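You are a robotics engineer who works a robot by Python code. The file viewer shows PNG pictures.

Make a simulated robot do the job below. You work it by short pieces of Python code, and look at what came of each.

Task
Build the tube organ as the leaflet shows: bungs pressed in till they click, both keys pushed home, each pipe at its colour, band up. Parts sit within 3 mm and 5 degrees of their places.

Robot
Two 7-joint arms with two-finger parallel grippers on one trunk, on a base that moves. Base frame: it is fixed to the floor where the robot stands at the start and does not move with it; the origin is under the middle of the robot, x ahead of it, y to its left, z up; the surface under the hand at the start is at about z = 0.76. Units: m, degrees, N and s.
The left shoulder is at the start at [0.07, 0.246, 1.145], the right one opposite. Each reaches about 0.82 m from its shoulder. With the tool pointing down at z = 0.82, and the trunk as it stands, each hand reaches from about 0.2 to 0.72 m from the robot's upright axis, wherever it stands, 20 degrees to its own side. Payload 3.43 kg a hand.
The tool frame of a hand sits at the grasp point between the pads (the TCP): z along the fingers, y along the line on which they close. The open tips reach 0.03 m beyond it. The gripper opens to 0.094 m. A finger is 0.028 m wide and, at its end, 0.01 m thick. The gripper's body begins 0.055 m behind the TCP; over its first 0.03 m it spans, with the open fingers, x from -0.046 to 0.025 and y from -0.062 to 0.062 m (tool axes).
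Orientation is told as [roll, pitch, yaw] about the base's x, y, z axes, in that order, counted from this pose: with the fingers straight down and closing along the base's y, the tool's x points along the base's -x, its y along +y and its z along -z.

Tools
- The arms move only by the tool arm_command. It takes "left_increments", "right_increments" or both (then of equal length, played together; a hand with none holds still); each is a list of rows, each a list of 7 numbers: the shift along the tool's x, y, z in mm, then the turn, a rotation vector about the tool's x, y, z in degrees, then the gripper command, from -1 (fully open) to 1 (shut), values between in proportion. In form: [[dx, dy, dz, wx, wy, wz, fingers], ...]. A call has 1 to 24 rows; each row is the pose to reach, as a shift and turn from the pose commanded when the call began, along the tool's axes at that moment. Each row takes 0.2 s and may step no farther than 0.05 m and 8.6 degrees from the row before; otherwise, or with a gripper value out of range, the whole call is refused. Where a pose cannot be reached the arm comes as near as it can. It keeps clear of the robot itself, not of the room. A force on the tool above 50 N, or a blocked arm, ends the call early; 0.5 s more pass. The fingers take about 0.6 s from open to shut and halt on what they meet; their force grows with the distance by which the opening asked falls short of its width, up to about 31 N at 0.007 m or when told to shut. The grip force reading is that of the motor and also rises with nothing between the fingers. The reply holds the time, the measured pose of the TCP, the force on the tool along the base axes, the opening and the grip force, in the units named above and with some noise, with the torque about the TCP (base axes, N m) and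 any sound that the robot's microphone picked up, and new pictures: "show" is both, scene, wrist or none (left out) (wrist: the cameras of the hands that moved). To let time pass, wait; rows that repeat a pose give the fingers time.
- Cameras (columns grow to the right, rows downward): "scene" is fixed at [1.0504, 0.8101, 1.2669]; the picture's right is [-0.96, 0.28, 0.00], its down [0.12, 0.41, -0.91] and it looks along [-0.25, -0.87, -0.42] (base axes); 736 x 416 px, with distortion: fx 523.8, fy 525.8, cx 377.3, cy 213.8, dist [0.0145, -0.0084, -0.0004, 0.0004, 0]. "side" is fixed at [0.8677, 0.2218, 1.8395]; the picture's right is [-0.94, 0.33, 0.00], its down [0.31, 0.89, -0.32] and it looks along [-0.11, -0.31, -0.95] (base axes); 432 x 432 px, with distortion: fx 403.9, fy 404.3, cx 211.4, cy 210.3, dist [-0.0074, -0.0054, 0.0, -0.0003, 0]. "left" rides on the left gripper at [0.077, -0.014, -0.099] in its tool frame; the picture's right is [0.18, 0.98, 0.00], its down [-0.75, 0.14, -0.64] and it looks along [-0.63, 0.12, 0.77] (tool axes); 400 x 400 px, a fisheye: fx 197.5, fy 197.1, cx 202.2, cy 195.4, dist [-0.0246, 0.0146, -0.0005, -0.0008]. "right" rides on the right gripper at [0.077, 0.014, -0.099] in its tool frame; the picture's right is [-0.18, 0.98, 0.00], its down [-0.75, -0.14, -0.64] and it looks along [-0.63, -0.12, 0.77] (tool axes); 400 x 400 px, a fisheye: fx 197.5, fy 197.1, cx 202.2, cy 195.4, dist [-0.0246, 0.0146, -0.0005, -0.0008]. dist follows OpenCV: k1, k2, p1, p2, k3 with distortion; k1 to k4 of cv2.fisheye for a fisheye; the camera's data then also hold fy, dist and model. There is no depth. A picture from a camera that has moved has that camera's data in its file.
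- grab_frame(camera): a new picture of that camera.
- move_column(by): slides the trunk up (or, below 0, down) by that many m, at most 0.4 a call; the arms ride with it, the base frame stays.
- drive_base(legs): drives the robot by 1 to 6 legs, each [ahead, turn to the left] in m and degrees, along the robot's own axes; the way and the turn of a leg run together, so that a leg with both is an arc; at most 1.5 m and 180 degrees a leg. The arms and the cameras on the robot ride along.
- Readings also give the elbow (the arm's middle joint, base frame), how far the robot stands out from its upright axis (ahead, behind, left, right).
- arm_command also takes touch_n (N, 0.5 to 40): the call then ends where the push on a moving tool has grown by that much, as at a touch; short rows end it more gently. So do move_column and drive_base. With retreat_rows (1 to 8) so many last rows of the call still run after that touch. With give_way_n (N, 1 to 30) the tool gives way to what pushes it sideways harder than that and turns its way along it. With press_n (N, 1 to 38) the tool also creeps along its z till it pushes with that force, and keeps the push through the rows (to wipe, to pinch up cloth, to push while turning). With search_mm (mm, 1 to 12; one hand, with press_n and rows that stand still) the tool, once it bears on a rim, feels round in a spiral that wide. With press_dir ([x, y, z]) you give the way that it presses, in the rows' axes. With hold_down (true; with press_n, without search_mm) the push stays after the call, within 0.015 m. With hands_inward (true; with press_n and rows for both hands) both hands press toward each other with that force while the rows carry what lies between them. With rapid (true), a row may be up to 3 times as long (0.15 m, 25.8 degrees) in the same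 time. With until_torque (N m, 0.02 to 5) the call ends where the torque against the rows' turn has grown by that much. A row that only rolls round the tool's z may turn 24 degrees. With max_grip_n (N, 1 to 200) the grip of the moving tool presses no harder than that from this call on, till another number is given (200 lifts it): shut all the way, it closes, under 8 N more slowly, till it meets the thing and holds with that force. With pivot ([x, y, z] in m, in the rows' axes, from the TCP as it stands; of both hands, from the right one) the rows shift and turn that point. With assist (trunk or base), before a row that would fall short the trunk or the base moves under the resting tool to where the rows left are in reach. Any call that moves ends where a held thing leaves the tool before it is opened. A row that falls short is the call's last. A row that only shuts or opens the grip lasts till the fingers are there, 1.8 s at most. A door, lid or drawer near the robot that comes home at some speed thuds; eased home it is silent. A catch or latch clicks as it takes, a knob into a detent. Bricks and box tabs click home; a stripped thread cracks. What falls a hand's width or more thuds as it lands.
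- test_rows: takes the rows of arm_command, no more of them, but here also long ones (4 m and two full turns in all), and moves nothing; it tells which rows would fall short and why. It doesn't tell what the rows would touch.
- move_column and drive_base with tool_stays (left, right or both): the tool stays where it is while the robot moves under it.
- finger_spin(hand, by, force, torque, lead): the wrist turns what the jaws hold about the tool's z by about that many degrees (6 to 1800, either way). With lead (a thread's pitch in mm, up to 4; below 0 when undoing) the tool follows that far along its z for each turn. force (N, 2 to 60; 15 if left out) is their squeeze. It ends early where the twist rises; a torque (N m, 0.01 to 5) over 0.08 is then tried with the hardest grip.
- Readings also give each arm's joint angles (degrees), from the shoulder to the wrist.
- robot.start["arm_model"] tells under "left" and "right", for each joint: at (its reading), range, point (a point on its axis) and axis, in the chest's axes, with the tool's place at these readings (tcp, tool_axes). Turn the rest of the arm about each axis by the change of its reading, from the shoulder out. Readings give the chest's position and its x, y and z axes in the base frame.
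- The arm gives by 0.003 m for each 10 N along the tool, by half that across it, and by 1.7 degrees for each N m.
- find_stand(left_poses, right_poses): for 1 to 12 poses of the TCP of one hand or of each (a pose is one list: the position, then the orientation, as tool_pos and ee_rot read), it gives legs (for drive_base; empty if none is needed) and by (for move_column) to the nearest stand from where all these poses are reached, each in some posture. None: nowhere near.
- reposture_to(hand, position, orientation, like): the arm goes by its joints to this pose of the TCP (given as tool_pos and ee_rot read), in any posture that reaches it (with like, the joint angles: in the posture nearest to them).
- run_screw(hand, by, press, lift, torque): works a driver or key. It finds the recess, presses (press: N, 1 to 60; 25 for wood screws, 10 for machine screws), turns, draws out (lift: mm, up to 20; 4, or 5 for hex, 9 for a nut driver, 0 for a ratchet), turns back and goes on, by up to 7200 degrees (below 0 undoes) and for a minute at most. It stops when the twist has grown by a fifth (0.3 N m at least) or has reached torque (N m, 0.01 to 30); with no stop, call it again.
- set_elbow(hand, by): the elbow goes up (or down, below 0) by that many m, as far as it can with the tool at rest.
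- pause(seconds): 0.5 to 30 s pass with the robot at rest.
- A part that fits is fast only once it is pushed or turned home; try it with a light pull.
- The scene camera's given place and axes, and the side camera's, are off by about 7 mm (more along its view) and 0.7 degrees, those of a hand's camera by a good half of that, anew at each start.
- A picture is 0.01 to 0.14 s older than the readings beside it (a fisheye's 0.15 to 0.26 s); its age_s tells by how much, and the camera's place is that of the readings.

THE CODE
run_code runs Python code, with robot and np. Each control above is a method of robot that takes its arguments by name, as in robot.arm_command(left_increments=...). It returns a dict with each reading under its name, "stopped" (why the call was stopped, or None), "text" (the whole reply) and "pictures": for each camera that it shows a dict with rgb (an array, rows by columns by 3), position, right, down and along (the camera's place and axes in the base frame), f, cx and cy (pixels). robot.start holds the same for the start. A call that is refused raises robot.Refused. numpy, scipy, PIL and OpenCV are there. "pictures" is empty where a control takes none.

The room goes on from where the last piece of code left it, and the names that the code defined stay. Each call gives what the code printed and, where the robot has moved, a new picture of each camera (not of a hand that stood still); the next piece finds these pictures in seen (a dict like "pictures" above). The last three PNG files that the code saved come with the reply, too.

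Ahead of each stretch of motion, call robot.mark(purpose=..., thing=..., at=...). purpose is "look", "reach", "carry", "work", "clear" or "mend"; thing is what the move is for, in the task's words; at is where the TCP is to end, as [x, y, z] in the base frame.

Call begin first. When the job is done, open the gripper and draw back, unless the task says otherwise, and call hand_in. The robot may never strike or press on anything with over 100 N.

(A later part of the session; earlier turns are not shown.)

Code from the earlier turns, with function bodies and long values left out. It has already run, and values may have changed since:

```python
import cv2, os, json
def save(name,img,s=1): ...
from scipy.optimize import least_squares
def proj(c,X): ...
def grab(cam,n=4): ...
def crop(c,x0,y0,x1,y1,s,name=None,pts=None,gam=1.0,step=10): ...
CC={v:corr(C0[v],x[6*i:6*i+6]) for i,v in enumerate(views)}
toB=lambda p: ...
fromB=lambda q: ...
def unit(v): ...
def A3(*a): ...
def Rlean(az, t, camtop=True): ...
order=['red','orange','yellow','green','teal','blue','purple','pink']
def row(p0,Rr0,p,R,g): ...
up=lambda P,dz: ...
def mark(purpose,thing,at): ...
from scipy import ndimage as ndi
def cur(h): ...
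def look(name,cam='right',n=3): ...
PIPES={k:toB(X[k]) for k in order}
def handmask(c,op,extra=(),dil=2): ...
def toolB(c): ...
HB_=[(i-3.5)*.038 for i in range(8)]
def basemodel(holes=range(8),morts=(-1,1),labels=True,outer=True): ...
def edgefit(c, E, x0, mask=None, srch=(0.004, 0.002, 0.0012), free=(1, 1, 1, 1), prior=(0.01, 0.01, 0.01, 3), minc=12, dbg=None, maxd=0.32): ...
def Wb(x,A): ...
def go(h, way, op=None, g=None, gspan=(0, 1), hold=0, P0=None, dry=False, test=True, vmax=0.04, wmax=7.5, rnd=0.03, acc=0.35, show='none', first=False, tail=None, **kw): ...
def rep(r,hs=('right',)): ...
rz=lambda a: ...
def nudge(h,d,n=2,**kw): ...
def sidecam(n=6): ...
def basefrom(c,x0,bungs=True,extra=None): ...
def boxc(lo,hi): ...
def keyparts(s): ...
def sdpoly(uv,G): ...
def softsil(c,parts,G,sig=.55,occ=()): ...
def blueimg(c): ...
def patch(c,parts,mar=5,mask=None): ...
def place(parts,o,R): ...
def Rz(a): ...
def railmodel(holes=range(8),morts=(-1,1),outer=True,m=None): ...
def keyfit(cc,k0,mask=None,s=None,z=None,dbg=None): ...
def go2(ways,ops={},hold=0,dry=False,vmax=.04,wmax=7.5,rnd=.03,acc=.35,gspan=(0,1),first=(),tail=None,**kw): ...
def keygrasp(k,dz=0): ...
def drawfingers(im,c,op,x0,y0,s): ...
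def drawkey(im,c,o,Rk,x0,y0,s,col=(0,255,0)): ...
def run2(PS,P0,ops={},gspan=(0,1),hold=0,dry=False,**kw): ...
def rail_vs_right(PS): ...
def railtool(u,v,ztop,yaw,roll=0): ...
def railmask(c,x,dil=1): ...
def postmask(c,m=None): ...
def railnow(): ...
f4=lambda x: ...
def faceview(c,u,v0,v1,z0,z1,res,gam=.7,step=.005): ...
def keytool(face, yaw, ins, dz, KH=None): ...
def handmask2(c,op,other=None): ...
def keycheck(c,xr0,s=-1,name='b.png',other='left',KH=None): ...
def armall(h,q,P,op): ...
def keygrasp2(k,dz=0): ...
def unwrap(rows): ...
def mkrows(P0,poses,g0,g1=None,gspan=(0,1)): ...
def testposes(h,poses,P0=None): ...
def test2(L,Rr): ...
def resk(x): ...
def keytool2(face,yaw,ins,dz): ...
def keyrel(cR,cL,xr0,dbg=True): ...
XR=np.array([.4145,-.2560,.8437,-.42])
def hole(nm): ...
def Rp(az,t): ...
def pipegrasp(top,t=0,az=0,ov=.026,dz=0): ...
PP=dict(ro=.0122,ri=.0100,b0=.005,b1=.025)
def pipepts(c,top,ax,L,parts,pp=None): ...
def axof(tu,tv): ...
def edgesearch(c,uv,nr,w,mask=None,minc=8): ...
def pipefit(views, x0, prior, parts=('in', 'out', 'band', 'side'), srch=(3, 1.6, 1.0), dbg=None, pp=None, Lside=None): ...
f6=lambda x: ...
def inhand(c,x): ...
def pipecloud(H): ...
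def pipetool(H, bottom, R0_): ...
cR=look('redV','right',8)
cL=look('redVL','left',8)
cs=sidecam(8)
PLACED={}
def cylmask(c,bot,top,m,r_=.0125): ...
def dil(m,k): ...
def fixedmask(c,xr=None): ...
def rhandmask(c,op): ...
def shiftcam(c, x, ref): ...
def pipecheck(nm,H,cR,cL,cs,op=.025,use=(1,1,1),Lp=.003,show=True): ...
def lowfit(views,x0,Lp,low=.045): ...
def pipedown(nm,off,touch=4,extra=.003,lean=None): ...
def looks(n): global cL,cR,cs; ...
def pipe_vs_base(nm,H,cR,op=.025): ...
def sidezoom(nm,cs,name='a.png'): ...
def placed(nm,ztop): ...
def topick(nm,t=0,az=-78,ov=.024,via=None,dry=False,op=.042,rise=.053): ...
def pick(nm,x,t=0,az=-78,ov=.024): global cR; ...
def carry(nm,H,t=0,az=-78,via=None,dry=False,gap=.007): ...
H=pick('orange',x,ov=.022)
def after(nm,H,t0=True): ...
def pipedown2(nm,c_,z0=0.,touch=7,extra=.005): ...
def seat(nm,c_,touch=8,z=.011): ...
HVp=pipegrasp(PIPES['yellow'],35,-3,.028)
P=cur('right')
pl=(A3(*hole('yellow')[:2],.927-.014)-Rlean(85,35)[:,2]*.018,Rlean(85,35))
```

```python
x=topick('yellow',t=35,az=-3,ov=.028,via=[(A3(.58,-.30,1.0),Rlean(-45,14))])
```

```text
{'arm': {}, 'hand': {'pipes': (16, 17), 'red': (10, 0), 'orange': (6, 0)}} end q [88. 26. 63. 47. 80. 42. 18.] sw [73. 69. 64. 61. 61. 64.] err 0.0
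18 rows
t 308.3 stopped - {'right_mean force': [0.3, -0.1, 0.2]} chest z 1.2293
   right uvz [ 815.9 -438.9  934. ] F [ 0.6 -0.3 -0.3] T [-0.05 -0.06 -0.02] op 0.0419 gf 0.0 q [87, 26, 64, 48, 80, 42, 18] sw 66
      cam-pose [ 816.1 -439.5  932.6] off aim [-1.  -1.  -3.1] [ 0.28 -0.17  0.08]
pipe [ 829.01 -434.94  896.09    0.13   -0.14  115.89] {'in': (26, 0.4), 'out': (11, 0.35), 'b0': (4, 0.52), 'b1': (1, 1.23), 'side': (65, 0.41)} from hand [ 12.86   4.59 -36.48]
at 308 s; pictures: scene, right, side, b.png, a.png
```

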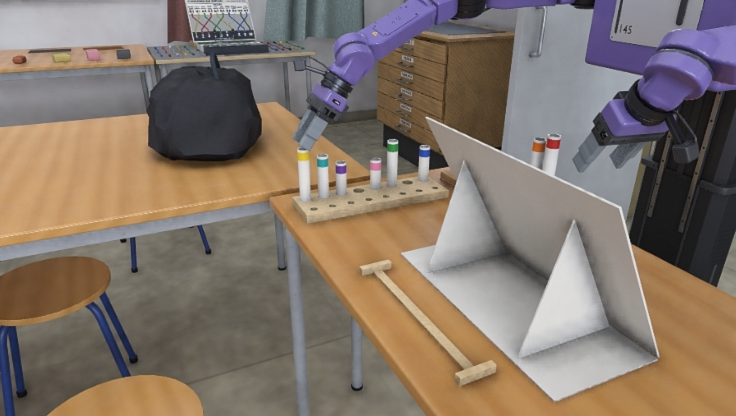

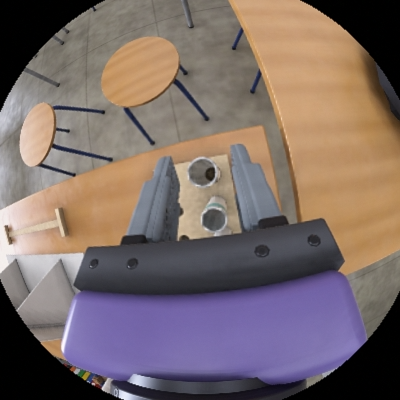

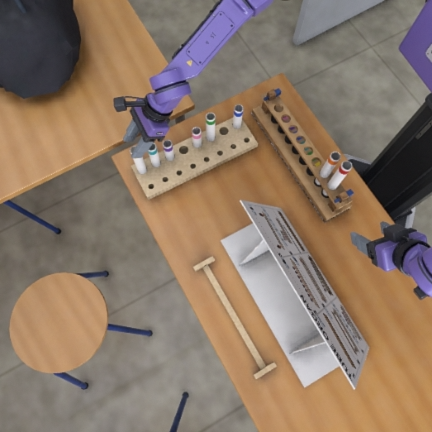

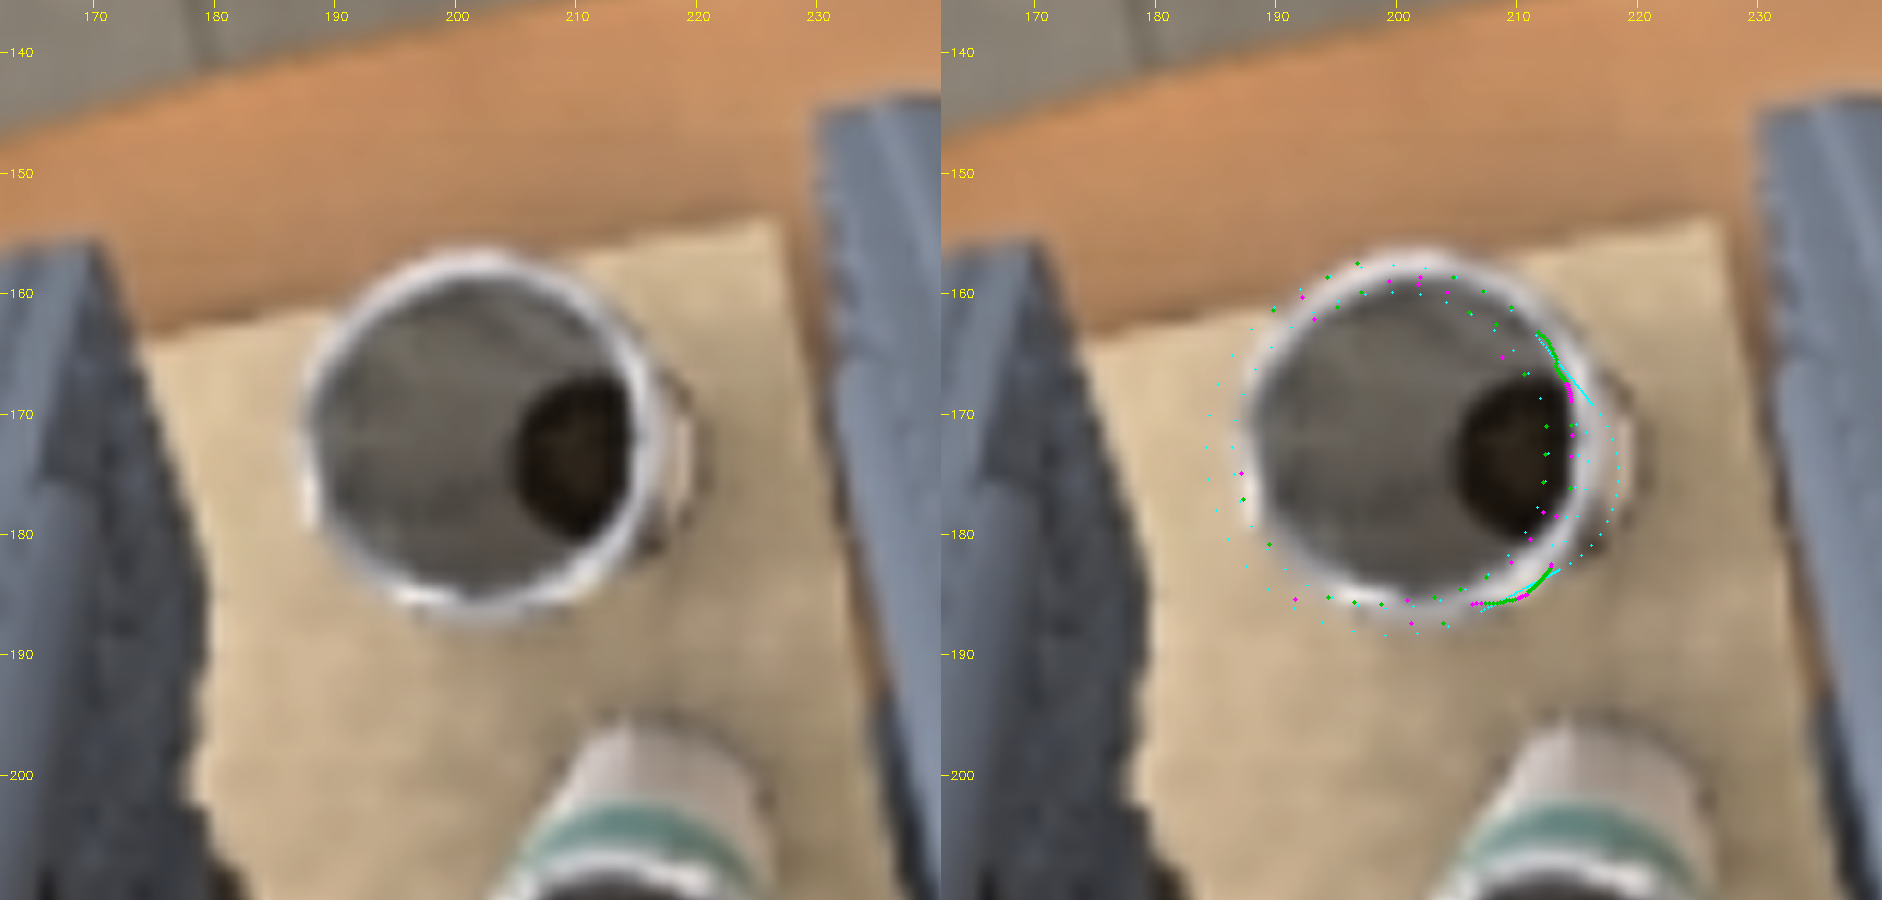

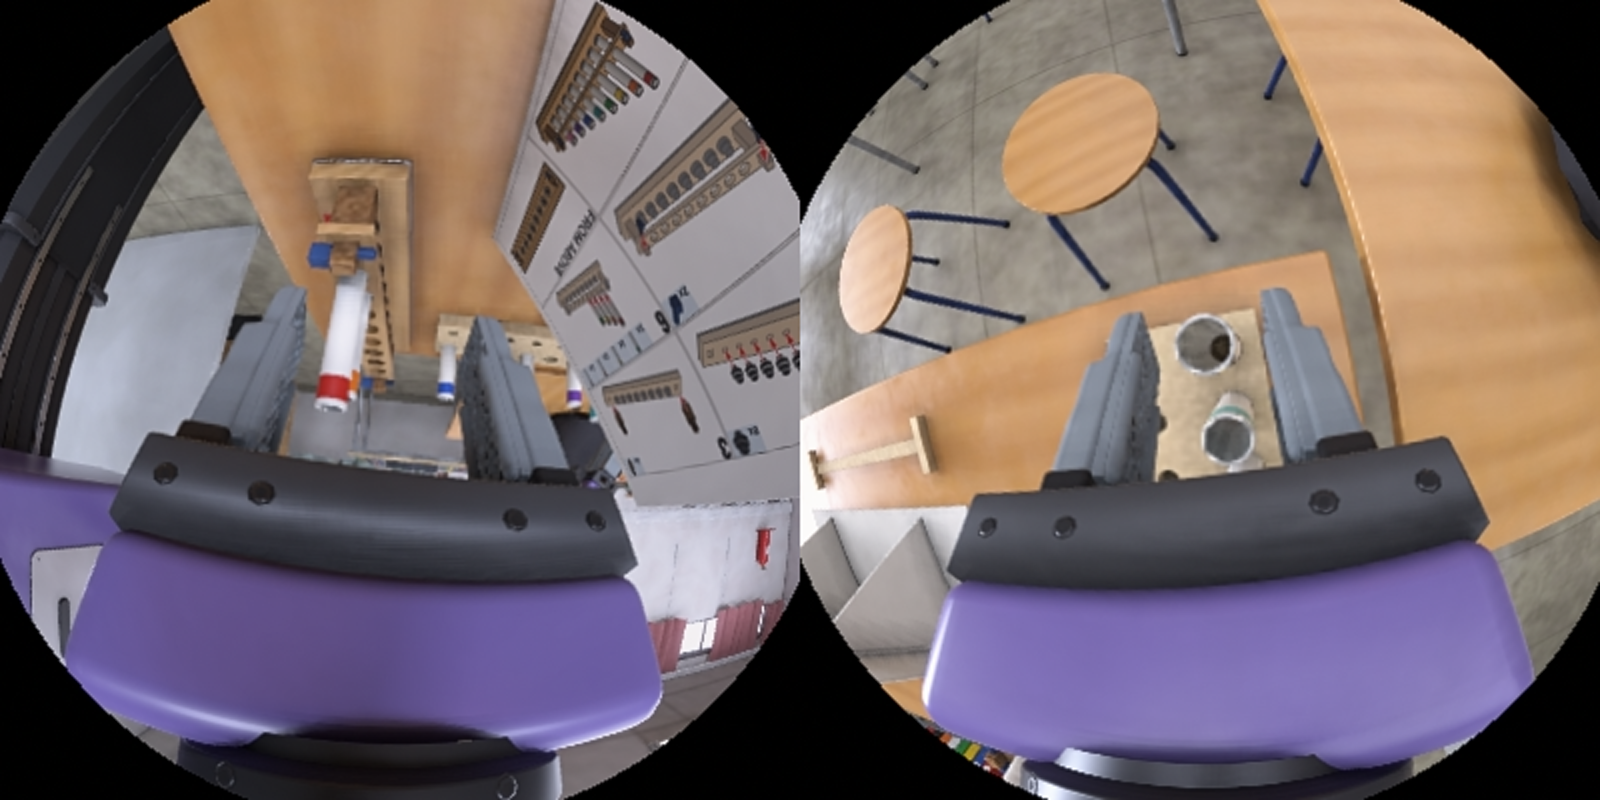

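```python
from scipy.optimize import minimize
def ringfit(c,top0,mask=None,ax=A3(0,0,1),freez=True,name=None):
    img=c['rgb'].astype(float)[...,2]; an=np.linspace(0,2*np.pi,72,endpoint=False); a=unit(np.cross(ax,[0,1,0])); b=np.cross(ax,a); rg=np.cos(an)[:,None]*a+np.sin(an)[:,None]*b
    def val(p,r_):
        uv=proj(c,fromB(p+rg*r_)); return ndi.map_coordinates(img,[uv[:,1],uv[:,0]],order=1,mode='nearest'),uv
    ok=np.ones(72,bool)
    def f(p): return -np.mean(np.clip(val(p,.0114)[0]-val(p,.0094)[0],-20,60)[ok])
    top0=np.asarray(top0,float); best=min((top0+[du,dv,0] for du in np.arange(-.007,.0071,.0007) for dv in np.arange(-.007,.0071,.0007)),key=f)
    if mask is not None: uv=val(best,.0114)[1]; ok=ndi.map_coordinates(mask,[uv[:,1],uv[:,0]],order=0)==0
    x,q=pipefit([(c,mask)],np.r_[best,0,0,.1] if ax[2]==1 else np.r_[best,np.degrees(np.arctan2(ax[0],ax[2])),np.degrees(np.arctan2(ax[1],ax[2])),.1],[.003,.003,.002 if freez else .0001,.01,.01,.0001],parts=('in',),srch=(1.2,.9),dbg=name)
    return x[:3],q
tp,q=ringfit(cR,PIPES['yellow']+[0,0,.001],name='b.png'); print(f4(tp),q,f4(tp-toolB(cR)[0]))
tt,q=ringfit(cR,PIPES['teal']+[0,0,.001]); print('teal',f4(tt),q)
```

```text
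[ 829.51 -436.9   896.16] {np.str_('in'): (36, 0.22)} [ 13.36   2.64 -36.4 ]
teal [ 785.54 -436.07  875.09] {np.str_('in'): (36, 0.2)}
at 308 s; pictures: b.png
```

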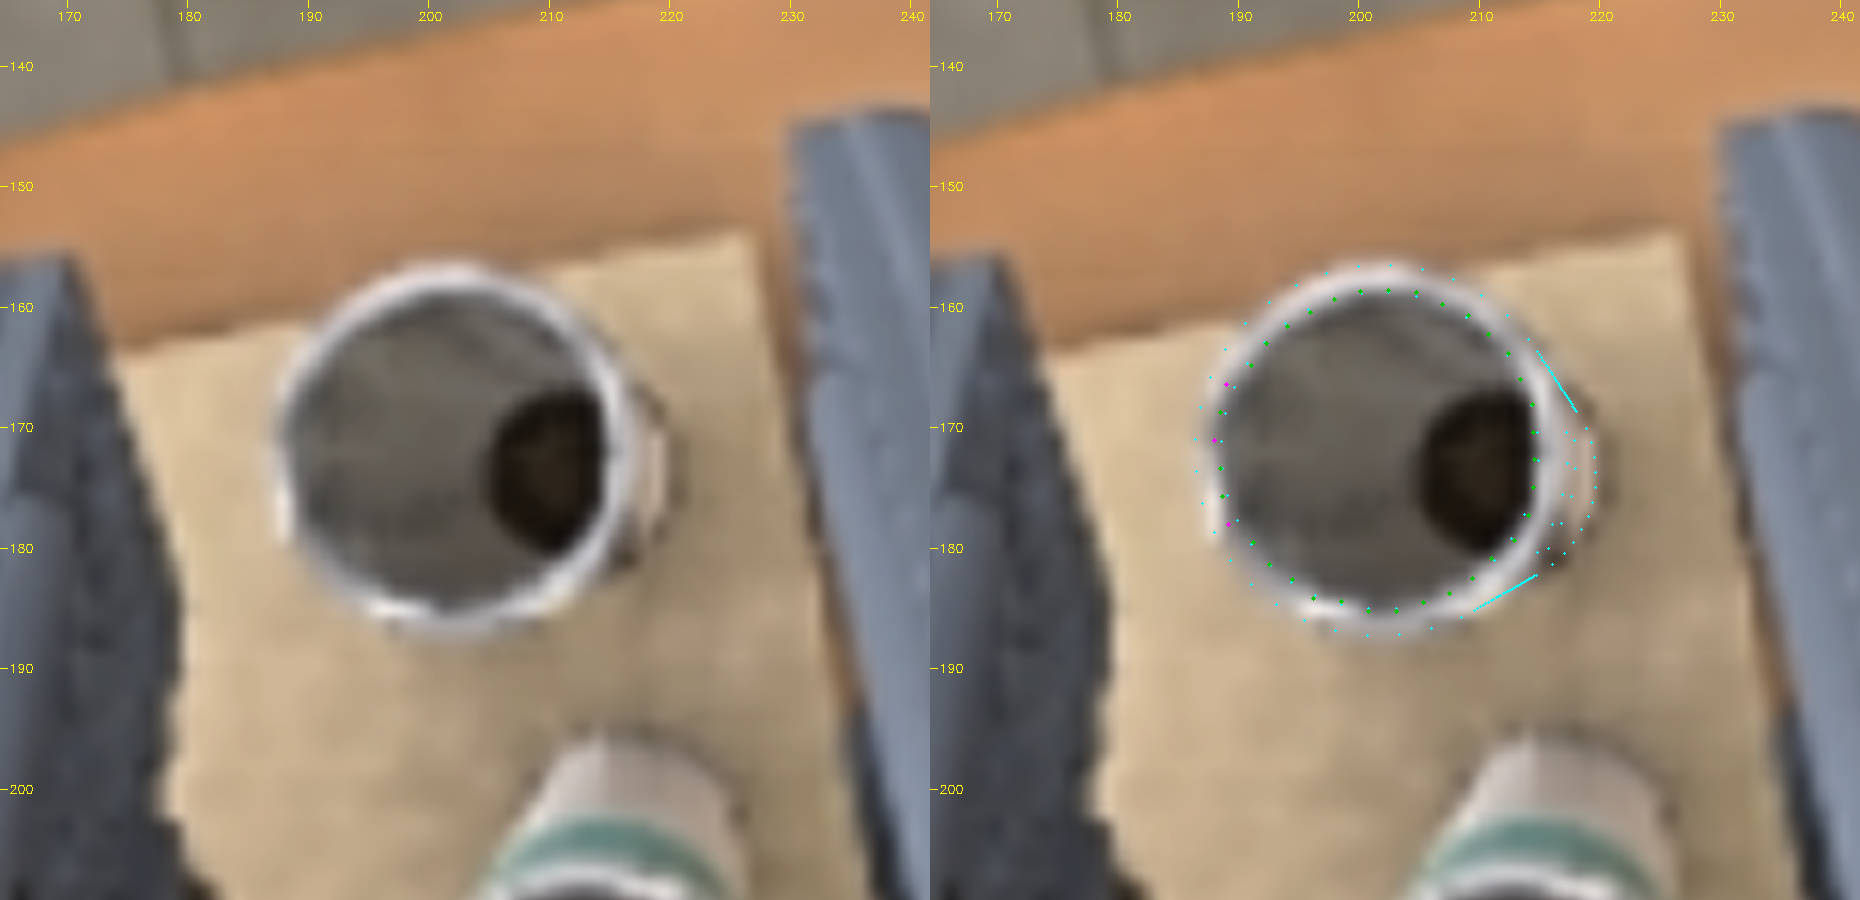

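```python
T=pipegrasp(tp,35,-3,.028); mark('reach','yellow pipe',T[0])
r=go('right',[up(T,.026),T],op=.038,gspan=(0,.6),vmax=.014,rnd=.008,tail=[1.,1.])
cR=look('yellowC','right',8); m=handmask(cR,.025)
tg,q=ringfit(cR,tp,None,name='b.png'); print(f4(tg),q); 
sc=dict(CC['scene'],rgb=grab('scene',8)['rgb']); crop(sc,280,120,340,210,10,'a.png',gam=1.2)
xg=np.r_[tg,0,0,tg[2]-.761]; H=inhand(cR,xg); print(f4(H['top']),H['ax'].round(4))
```

```text
t 310.4 stopped - {'right_mean force': [-0.0, -0.1, -0.3]} chest z 1.2293
   right uvz [ 820.7 -433.6  899.9] F [ 0.3 -1.3  0. ] T [-0.07  0.01  0.  ] op 0.024 gf 30.8 q [82, 21, 65, 39, 82, 40, 14] sw 66
      cam-pose [ 821.2 -435.2  899.6] off aim [2.  1.2 2.7] [-0.34  0.21  0.05]
[ 829.94 -435.16  896.97] {np.str_('in'): (32, 0.2)}
[ 5.6  -0.49  7.16] [ 0.571  0.006 -0.821]
at 310 s; pictures: scene, right, side, b.png, a.png
```

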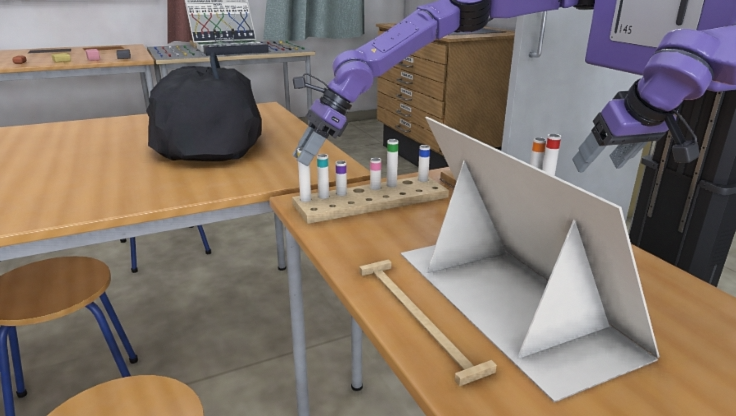

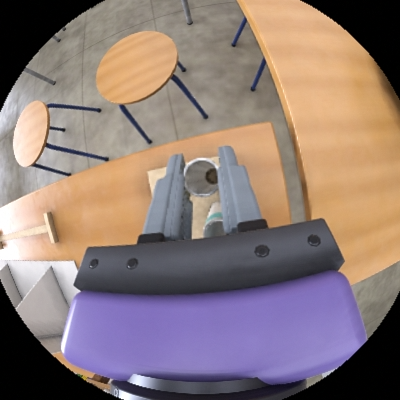

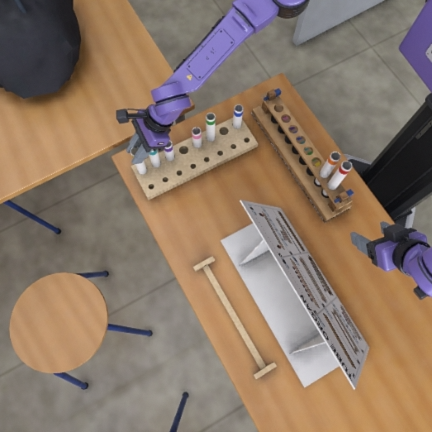

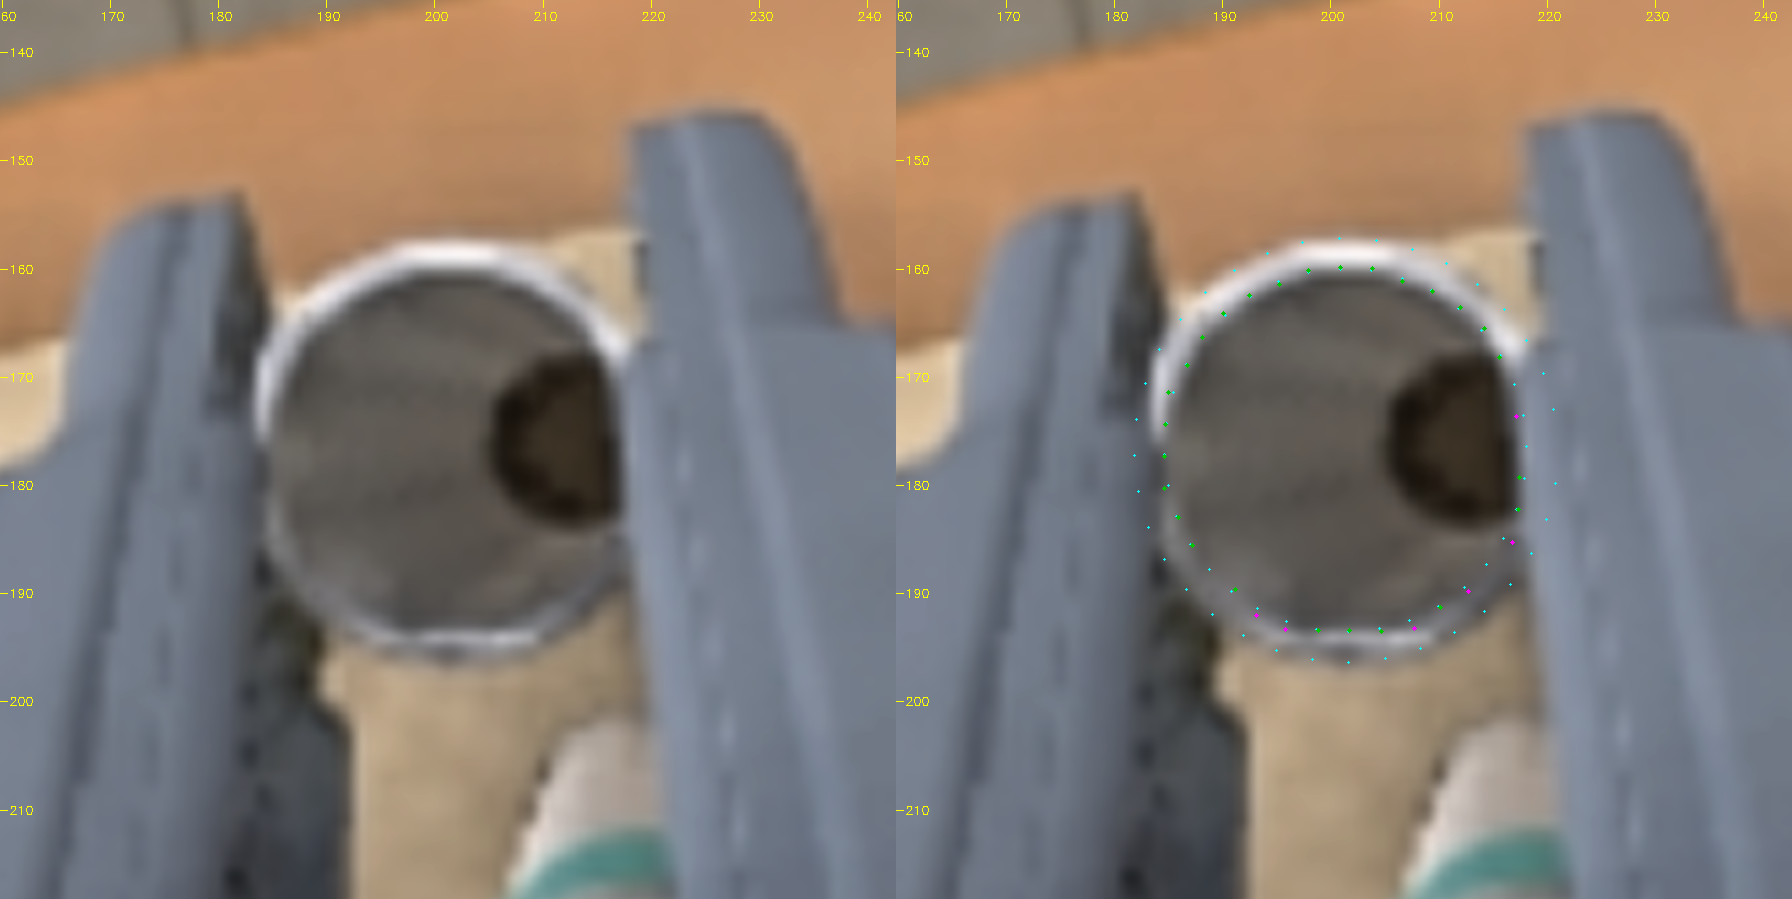

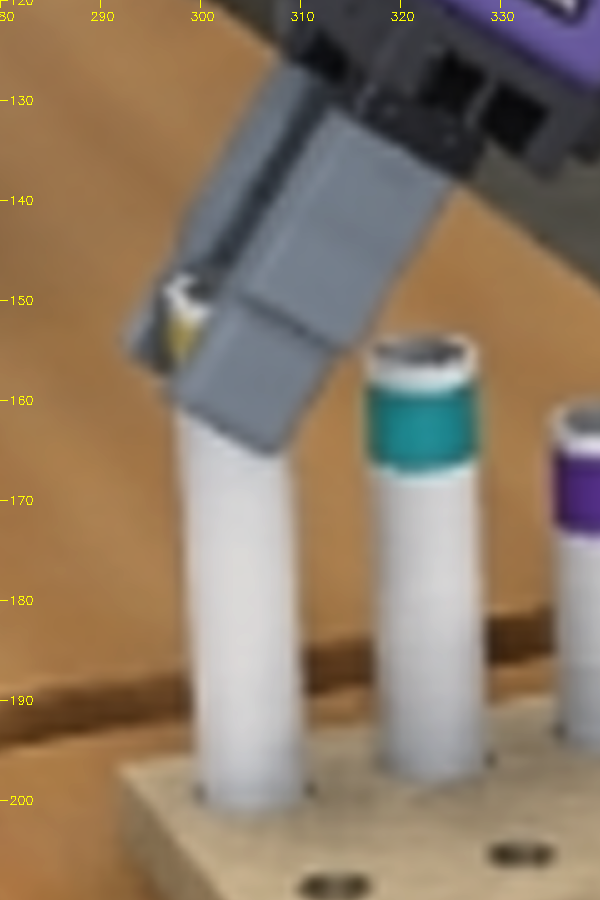

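```python
def borefit(c,top,bot0,name=None):
    # lower inner rim seen through the bore; z stays as given
    b=np.array(bot0,float); an=np.linspace(0,2*np.pi,60,endpoint=False); rg=np.c_[np.cos(an),np.sin(an),0*an]; o=toB(c['position'])
    for w in (2.5,1.5,1.):
        P=b+rg*PP['ri']; uv=proj(c,fromB(P)); nr=proj(c,fromB(P+rg*1e-4))-uv; nr/=np.linalg.norm(nr,axis=1,keepdims=True)
        at=o+(P-o)*((top[2]-o[2])/(P[:,2]-o[2]))[:,None]; vis=np.linalg.norm(at[:,:2]-top[:2],axis=1)<PP['ri']-.0022
        hit,ok=edgesearch(c,uv,nr,w,None,6); ok&=vis
        sol=least_squares(lambda y:((proj(c,fromB(np.r_[y,b[2]]+rg[ok]*PP['ri']))-hit[ok])*nr[ok]).sum(1)/.25,b[:2],loss='cauchy',x_scale=.001); b[:2]=sol.x
    if name:
        a=uv.mean(0)-20; im=crop(c,a[0],a[1],a[0]+40,a[1]+40,16,gam=.7); im2=im.copy()
        for q in (proj(c,fromB(b+rg*PP['ri']))-a)*16: cv2.circle(im2,tuple(np.round(q).astype(int)),1,(0,255,255),-1)
        for q in (hit[ok]-a)*16: cv2.circle(im2,tuple(np.round(q).astype(int)),2,(0,255,0),-1)
        save(name,np.hstack([im,im2]))
    return b,(int(ok.sum()),round(float(np.median(abs(sol.fun)))*.25,2))
bg,q=borefit(cR,tg,A3(tg[0],tg[1],.761),'c.png'); a_=unit(tg-bg); print(f4(bg),q,np.degrees(a_[:2]).round(2))
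xg=np.r_[tg,np.degrees(a_[0]),np.degrees(a_[1]),tg[2]-.761]; H=inhand(cR,xg)
P=cur('right'); HVr=pipetool(H,hole('yellow')+[0,0,.007],Rlean(85,35))
viaY=[(P[0]+[-.05,.075,.085],Rlean(8,35)),(A3(HVr[0][0]+.06,HVr[0][1]-.055,HVr[0][2]+.03),Rlean(70,35))]
carry('yellow',H,t=35,az=85,via=viaY,dry=True)
```

```text
[ 830.31 -437.18  761.  ] (27, 0.1) [-0.16  0.85]
{'arm': {}, 'hand': {'orange': (25, 17)}, 'held': {'table': (26, 0), 'pipes': (17, 1), 'tray': (8, 0), 'rail': (8, 17), 'orange': (13, 16)}} end q [108.  58.  55. 136.  83.  42. -30.] sw [66. 66. 69. 73. 77. 76.] err 0.0
19 rows
every row is in reach
at 310 s; pictures: scene, side, c.png
```

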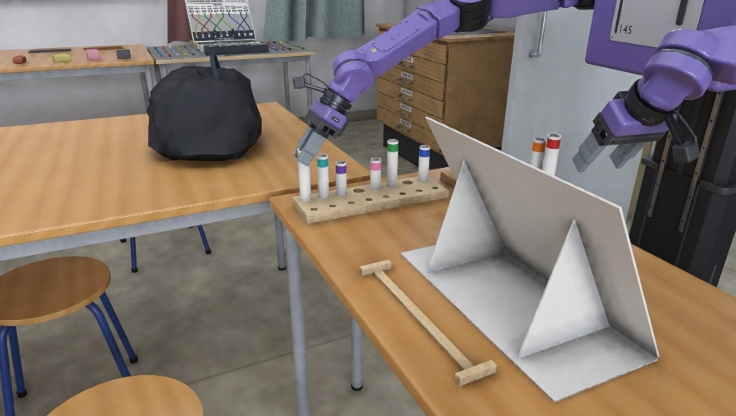

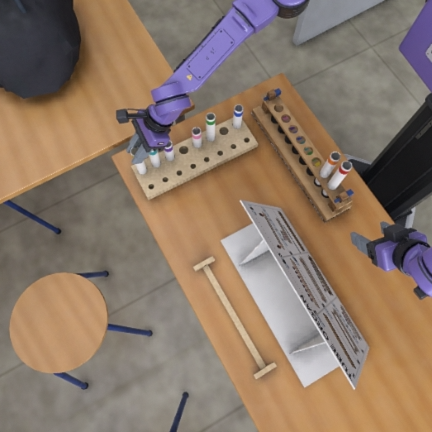

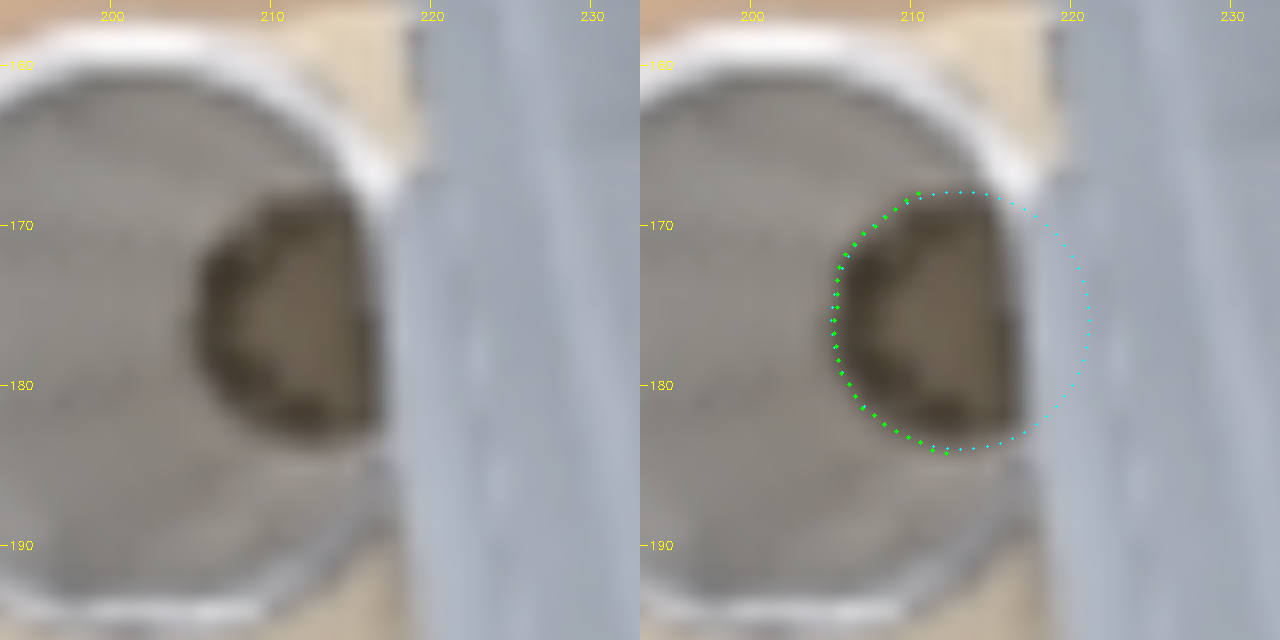

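```python
H['ax'][1]=-.001; H['ax']=unit(H['ax'])
_pc=pipecheck
def borecheck(nm,H,cR,cL,cs,op=.025,**kw):
    p,R=toolB(cR); top=p+R@H['top']; ax=R@H['ax']; bot=top-ax*H['L']; j=7-order.index(nm)
    tg,q=ringfit(cR,top,None,freez=False); b,qb=borefit(cR,tg,bot,'c.png')
    own=handmask(cR,op); m=np.maximum(own,dil(cylmask(cR,bot,top,fixedmask(cR),.014),2))
    x,q,_=edgefit(cR,railmodel(morts=[]),XR,m,srch=(.005,.003,.002),free=(1,1,1,1),prior=(.01,.01,.0015,.4),minc=5,maxd=.36,dbg=('a.png',165,60,265,240,5)); h=Wb(x,np.array([0,HB_[j]]))
    print('  rail R',f4(x),q,'| by grip',f4(bot-h),'by bore',f4(b-h),qb,'top',f4(tg-h))
    mb=np.maximum(m,railmask(cR,x)); xb,q,_=edgefit(cR,basemodel(holes=[],morts=[]),np.r_[x[:2],x[2]-.06,x[3]],mb,srch=(.003,.002),free=(1,1,0,1),prior=(.01,.01,.002,.4),minc=6,maxd=.4); print('  base R',f4(xb),q)
    # side camera
    own=dil(rhandmask(cs,op),3); ms=np.maximum(own,dil(cylmask(cs,bot,top,fixedmask(cs),.014),1))
    xs,q,_=edgefit(cs,railmodel(morts=[],outer=False),XR,ms,srch=(.005,.003),free=(1,1,0,1),prior=(.01,.01,.002,.4),minc=5,maxd=2); c2=shiftcam(cs,xs,XR); h0=hole(nm)
    a_=unit(tg-b); x0=np.r_[tg-h+h0,np.degrees(a_[0]),np.degrees(a_[1]),H['L']]
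    occ=np.zeros_like(own)
    for n2,zt in PLACED.items(): hh=hole(n2); occ=cylmask(c2,hh,A3(hh[0],hh[1],zt),occ,.014)
    xx,q2=lowfit([(c2,np.maximum(own,occ))],x0,.0005); bs=xx[:3]-axof(*xx[3:5])*xx[5]-h0
    d=unit(toB(c2['position'])-h0); print('  side',f4(xs),q,'bottom',f4(bs),q2,'at the grip height',f4(bs+d*((b-h)[2]-bs[2])/d[2]),'per mm of height',(d[:2]/d[2]).round(2))
    return b-h,x0,bs
pipecheck=borecheck
try: off,x2,offs=carry('yellow',H,t=35,az=85,via=[(P[0]+[-.05,.075,.085],Rlean(8,35)),viaY[1]])
finally: pipecheck=_pc
```

```text
{'arm': {}, 'hand': {'orange': (25, 17)}, 'held': {'table': (27, 0), 'pipes': (17, 1), 'tray': (9, 0), 'rail': (8, 17), 'orange': (13, 16)}} end q [108.  58.  55. 137.  82.  42. -29.] sw [66. 66. 69. 73. 77. 76.] err 0.0
19 rows
t 314.7 stopped - {'right_mean force': [-0.1, 0.2, -0.7]} chest z 1.2293
   right uvz [ 413.9 -206.1  989.2] F [-0.9 -0.7 -0.4] T [-0.01  0.    0.  ] op 0.024 gf 31.0 q [108, 57, 54, 137, 82, 40, -28] sw 75
      cam-pose [ 415.7 -205.8  989.8] off aim [1.1 1.9 0.4] [ 0.48 -0.18 -0.05]
  rail R [ 415.46 -255.26  841.08   -0.52] (32, 0.15) | by grip [ 0.46  2.28 10.1 ] by bore [ 1.45  1.74 10.1 ] (27, 0.19) top [  0.22   1.04 146.07]
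  base R [ 414.61 -255.46  781.08   -0.57] (49, 0.18)
  side [ 415.58 -255.22  843.7    -0.57] (157, 0.09) bottom [ 1.39  2.48 10.02] [(51, 0.07)] at the grip height [ 1.43  2.51 10.1 ] per mm of height [0.49 0.28]
at 315 s; pictures: scene, right, side, b.png, c.png, a.png
```

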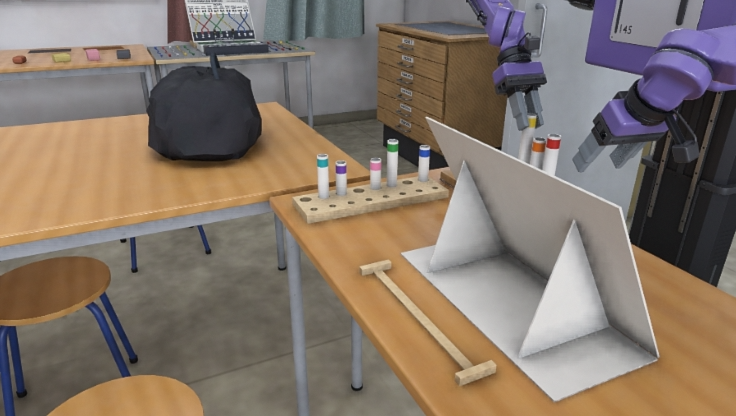

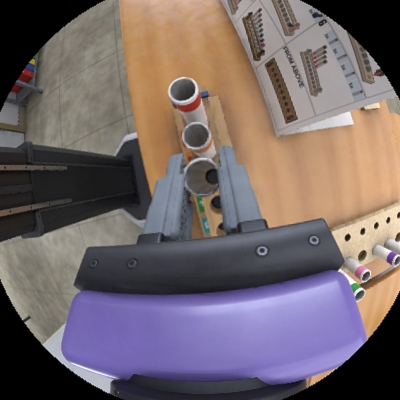

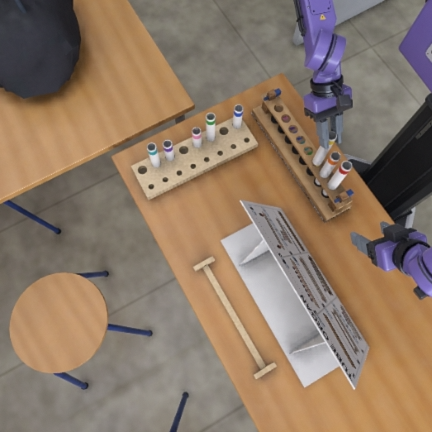

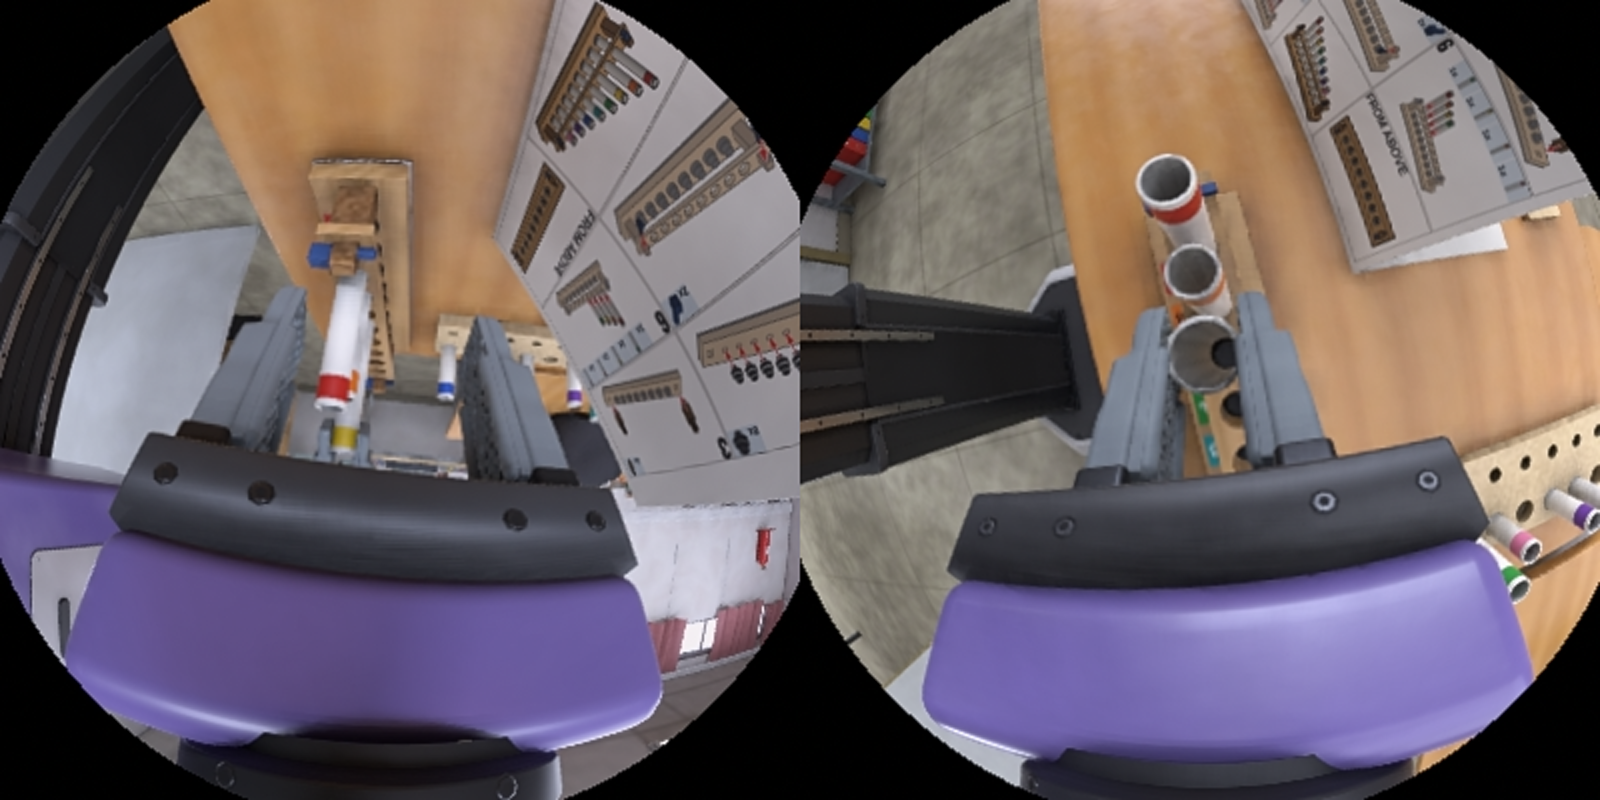

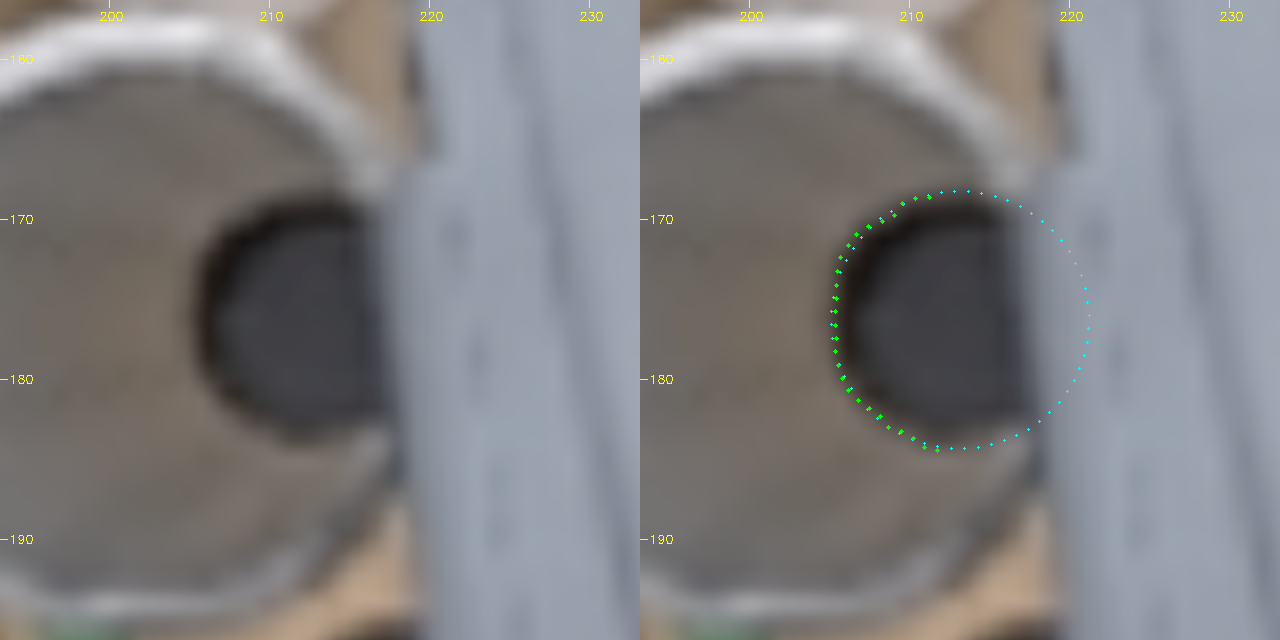

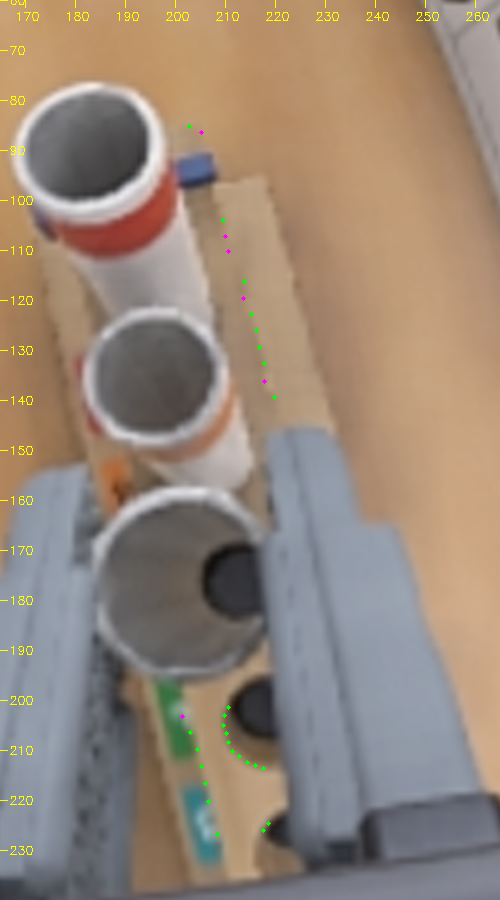

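```python
r=pipedown('yellow',A3(.0013,.0020,.009),touch=7,extra=.005)
r=robot.pause(seconds=.5); rep(r,('right',)); looks('yellowD')
_=borecheck('yellow',H,cR,cL,cs); sidezoom('yellow',cs,'b.png')
```

```text
t 316.3 stopped stopped in row 6 (right hand): the force on the tool changed by as much as was asked; the commanded pose now l {} chest z 1.2301
   right uvz [ 413.6 -209.5  981.3] F [-0.3 -0.7  1.5] T [ 0.05 -0.02 -0.03] op 0.024 gf 31.2 q [108, 58, 53, 136, 81, 40, -29] sw 75
travel [-1.78 -4.48 -8.49] of 60.7 | left to go 52.2
t 316.8 stopped - {'right_mean force': [0.3, 0.3, 1.1]} chest z 1.2302
   right uvz [ 413.2 -209.5  981.4] F [-0.8  0.1 -0.3] T [-0.01 -0.02 -0.01] op 0.024 gf 31.0 q [108, 58, 53, 136, 81, 40, -29] sw 75
  rail R [ 414.56 -255.99  843.2    -0.36] (34, 0.17) | by grip [-0.8  -1.33 -0.49] by bore [ 0.27 -1.61 -0.49] (27, 0.23) top [ -0.96  -2.61 135.47]
  base R [ 413.87 -255.02  783.2    -0.55] (54, 0.16)
  side [ 415.52 -255.15  843.7    -0.55] (151, 0.09) bottom [-0.84 -1.78 -0.17] [(51, 0.14)] at the grip height [-0.99 -1.87 -0.49] per mm of height [0.49 0.28]
at 317 s; pictures: scene, right, side, c.png, a.png, b.png
```

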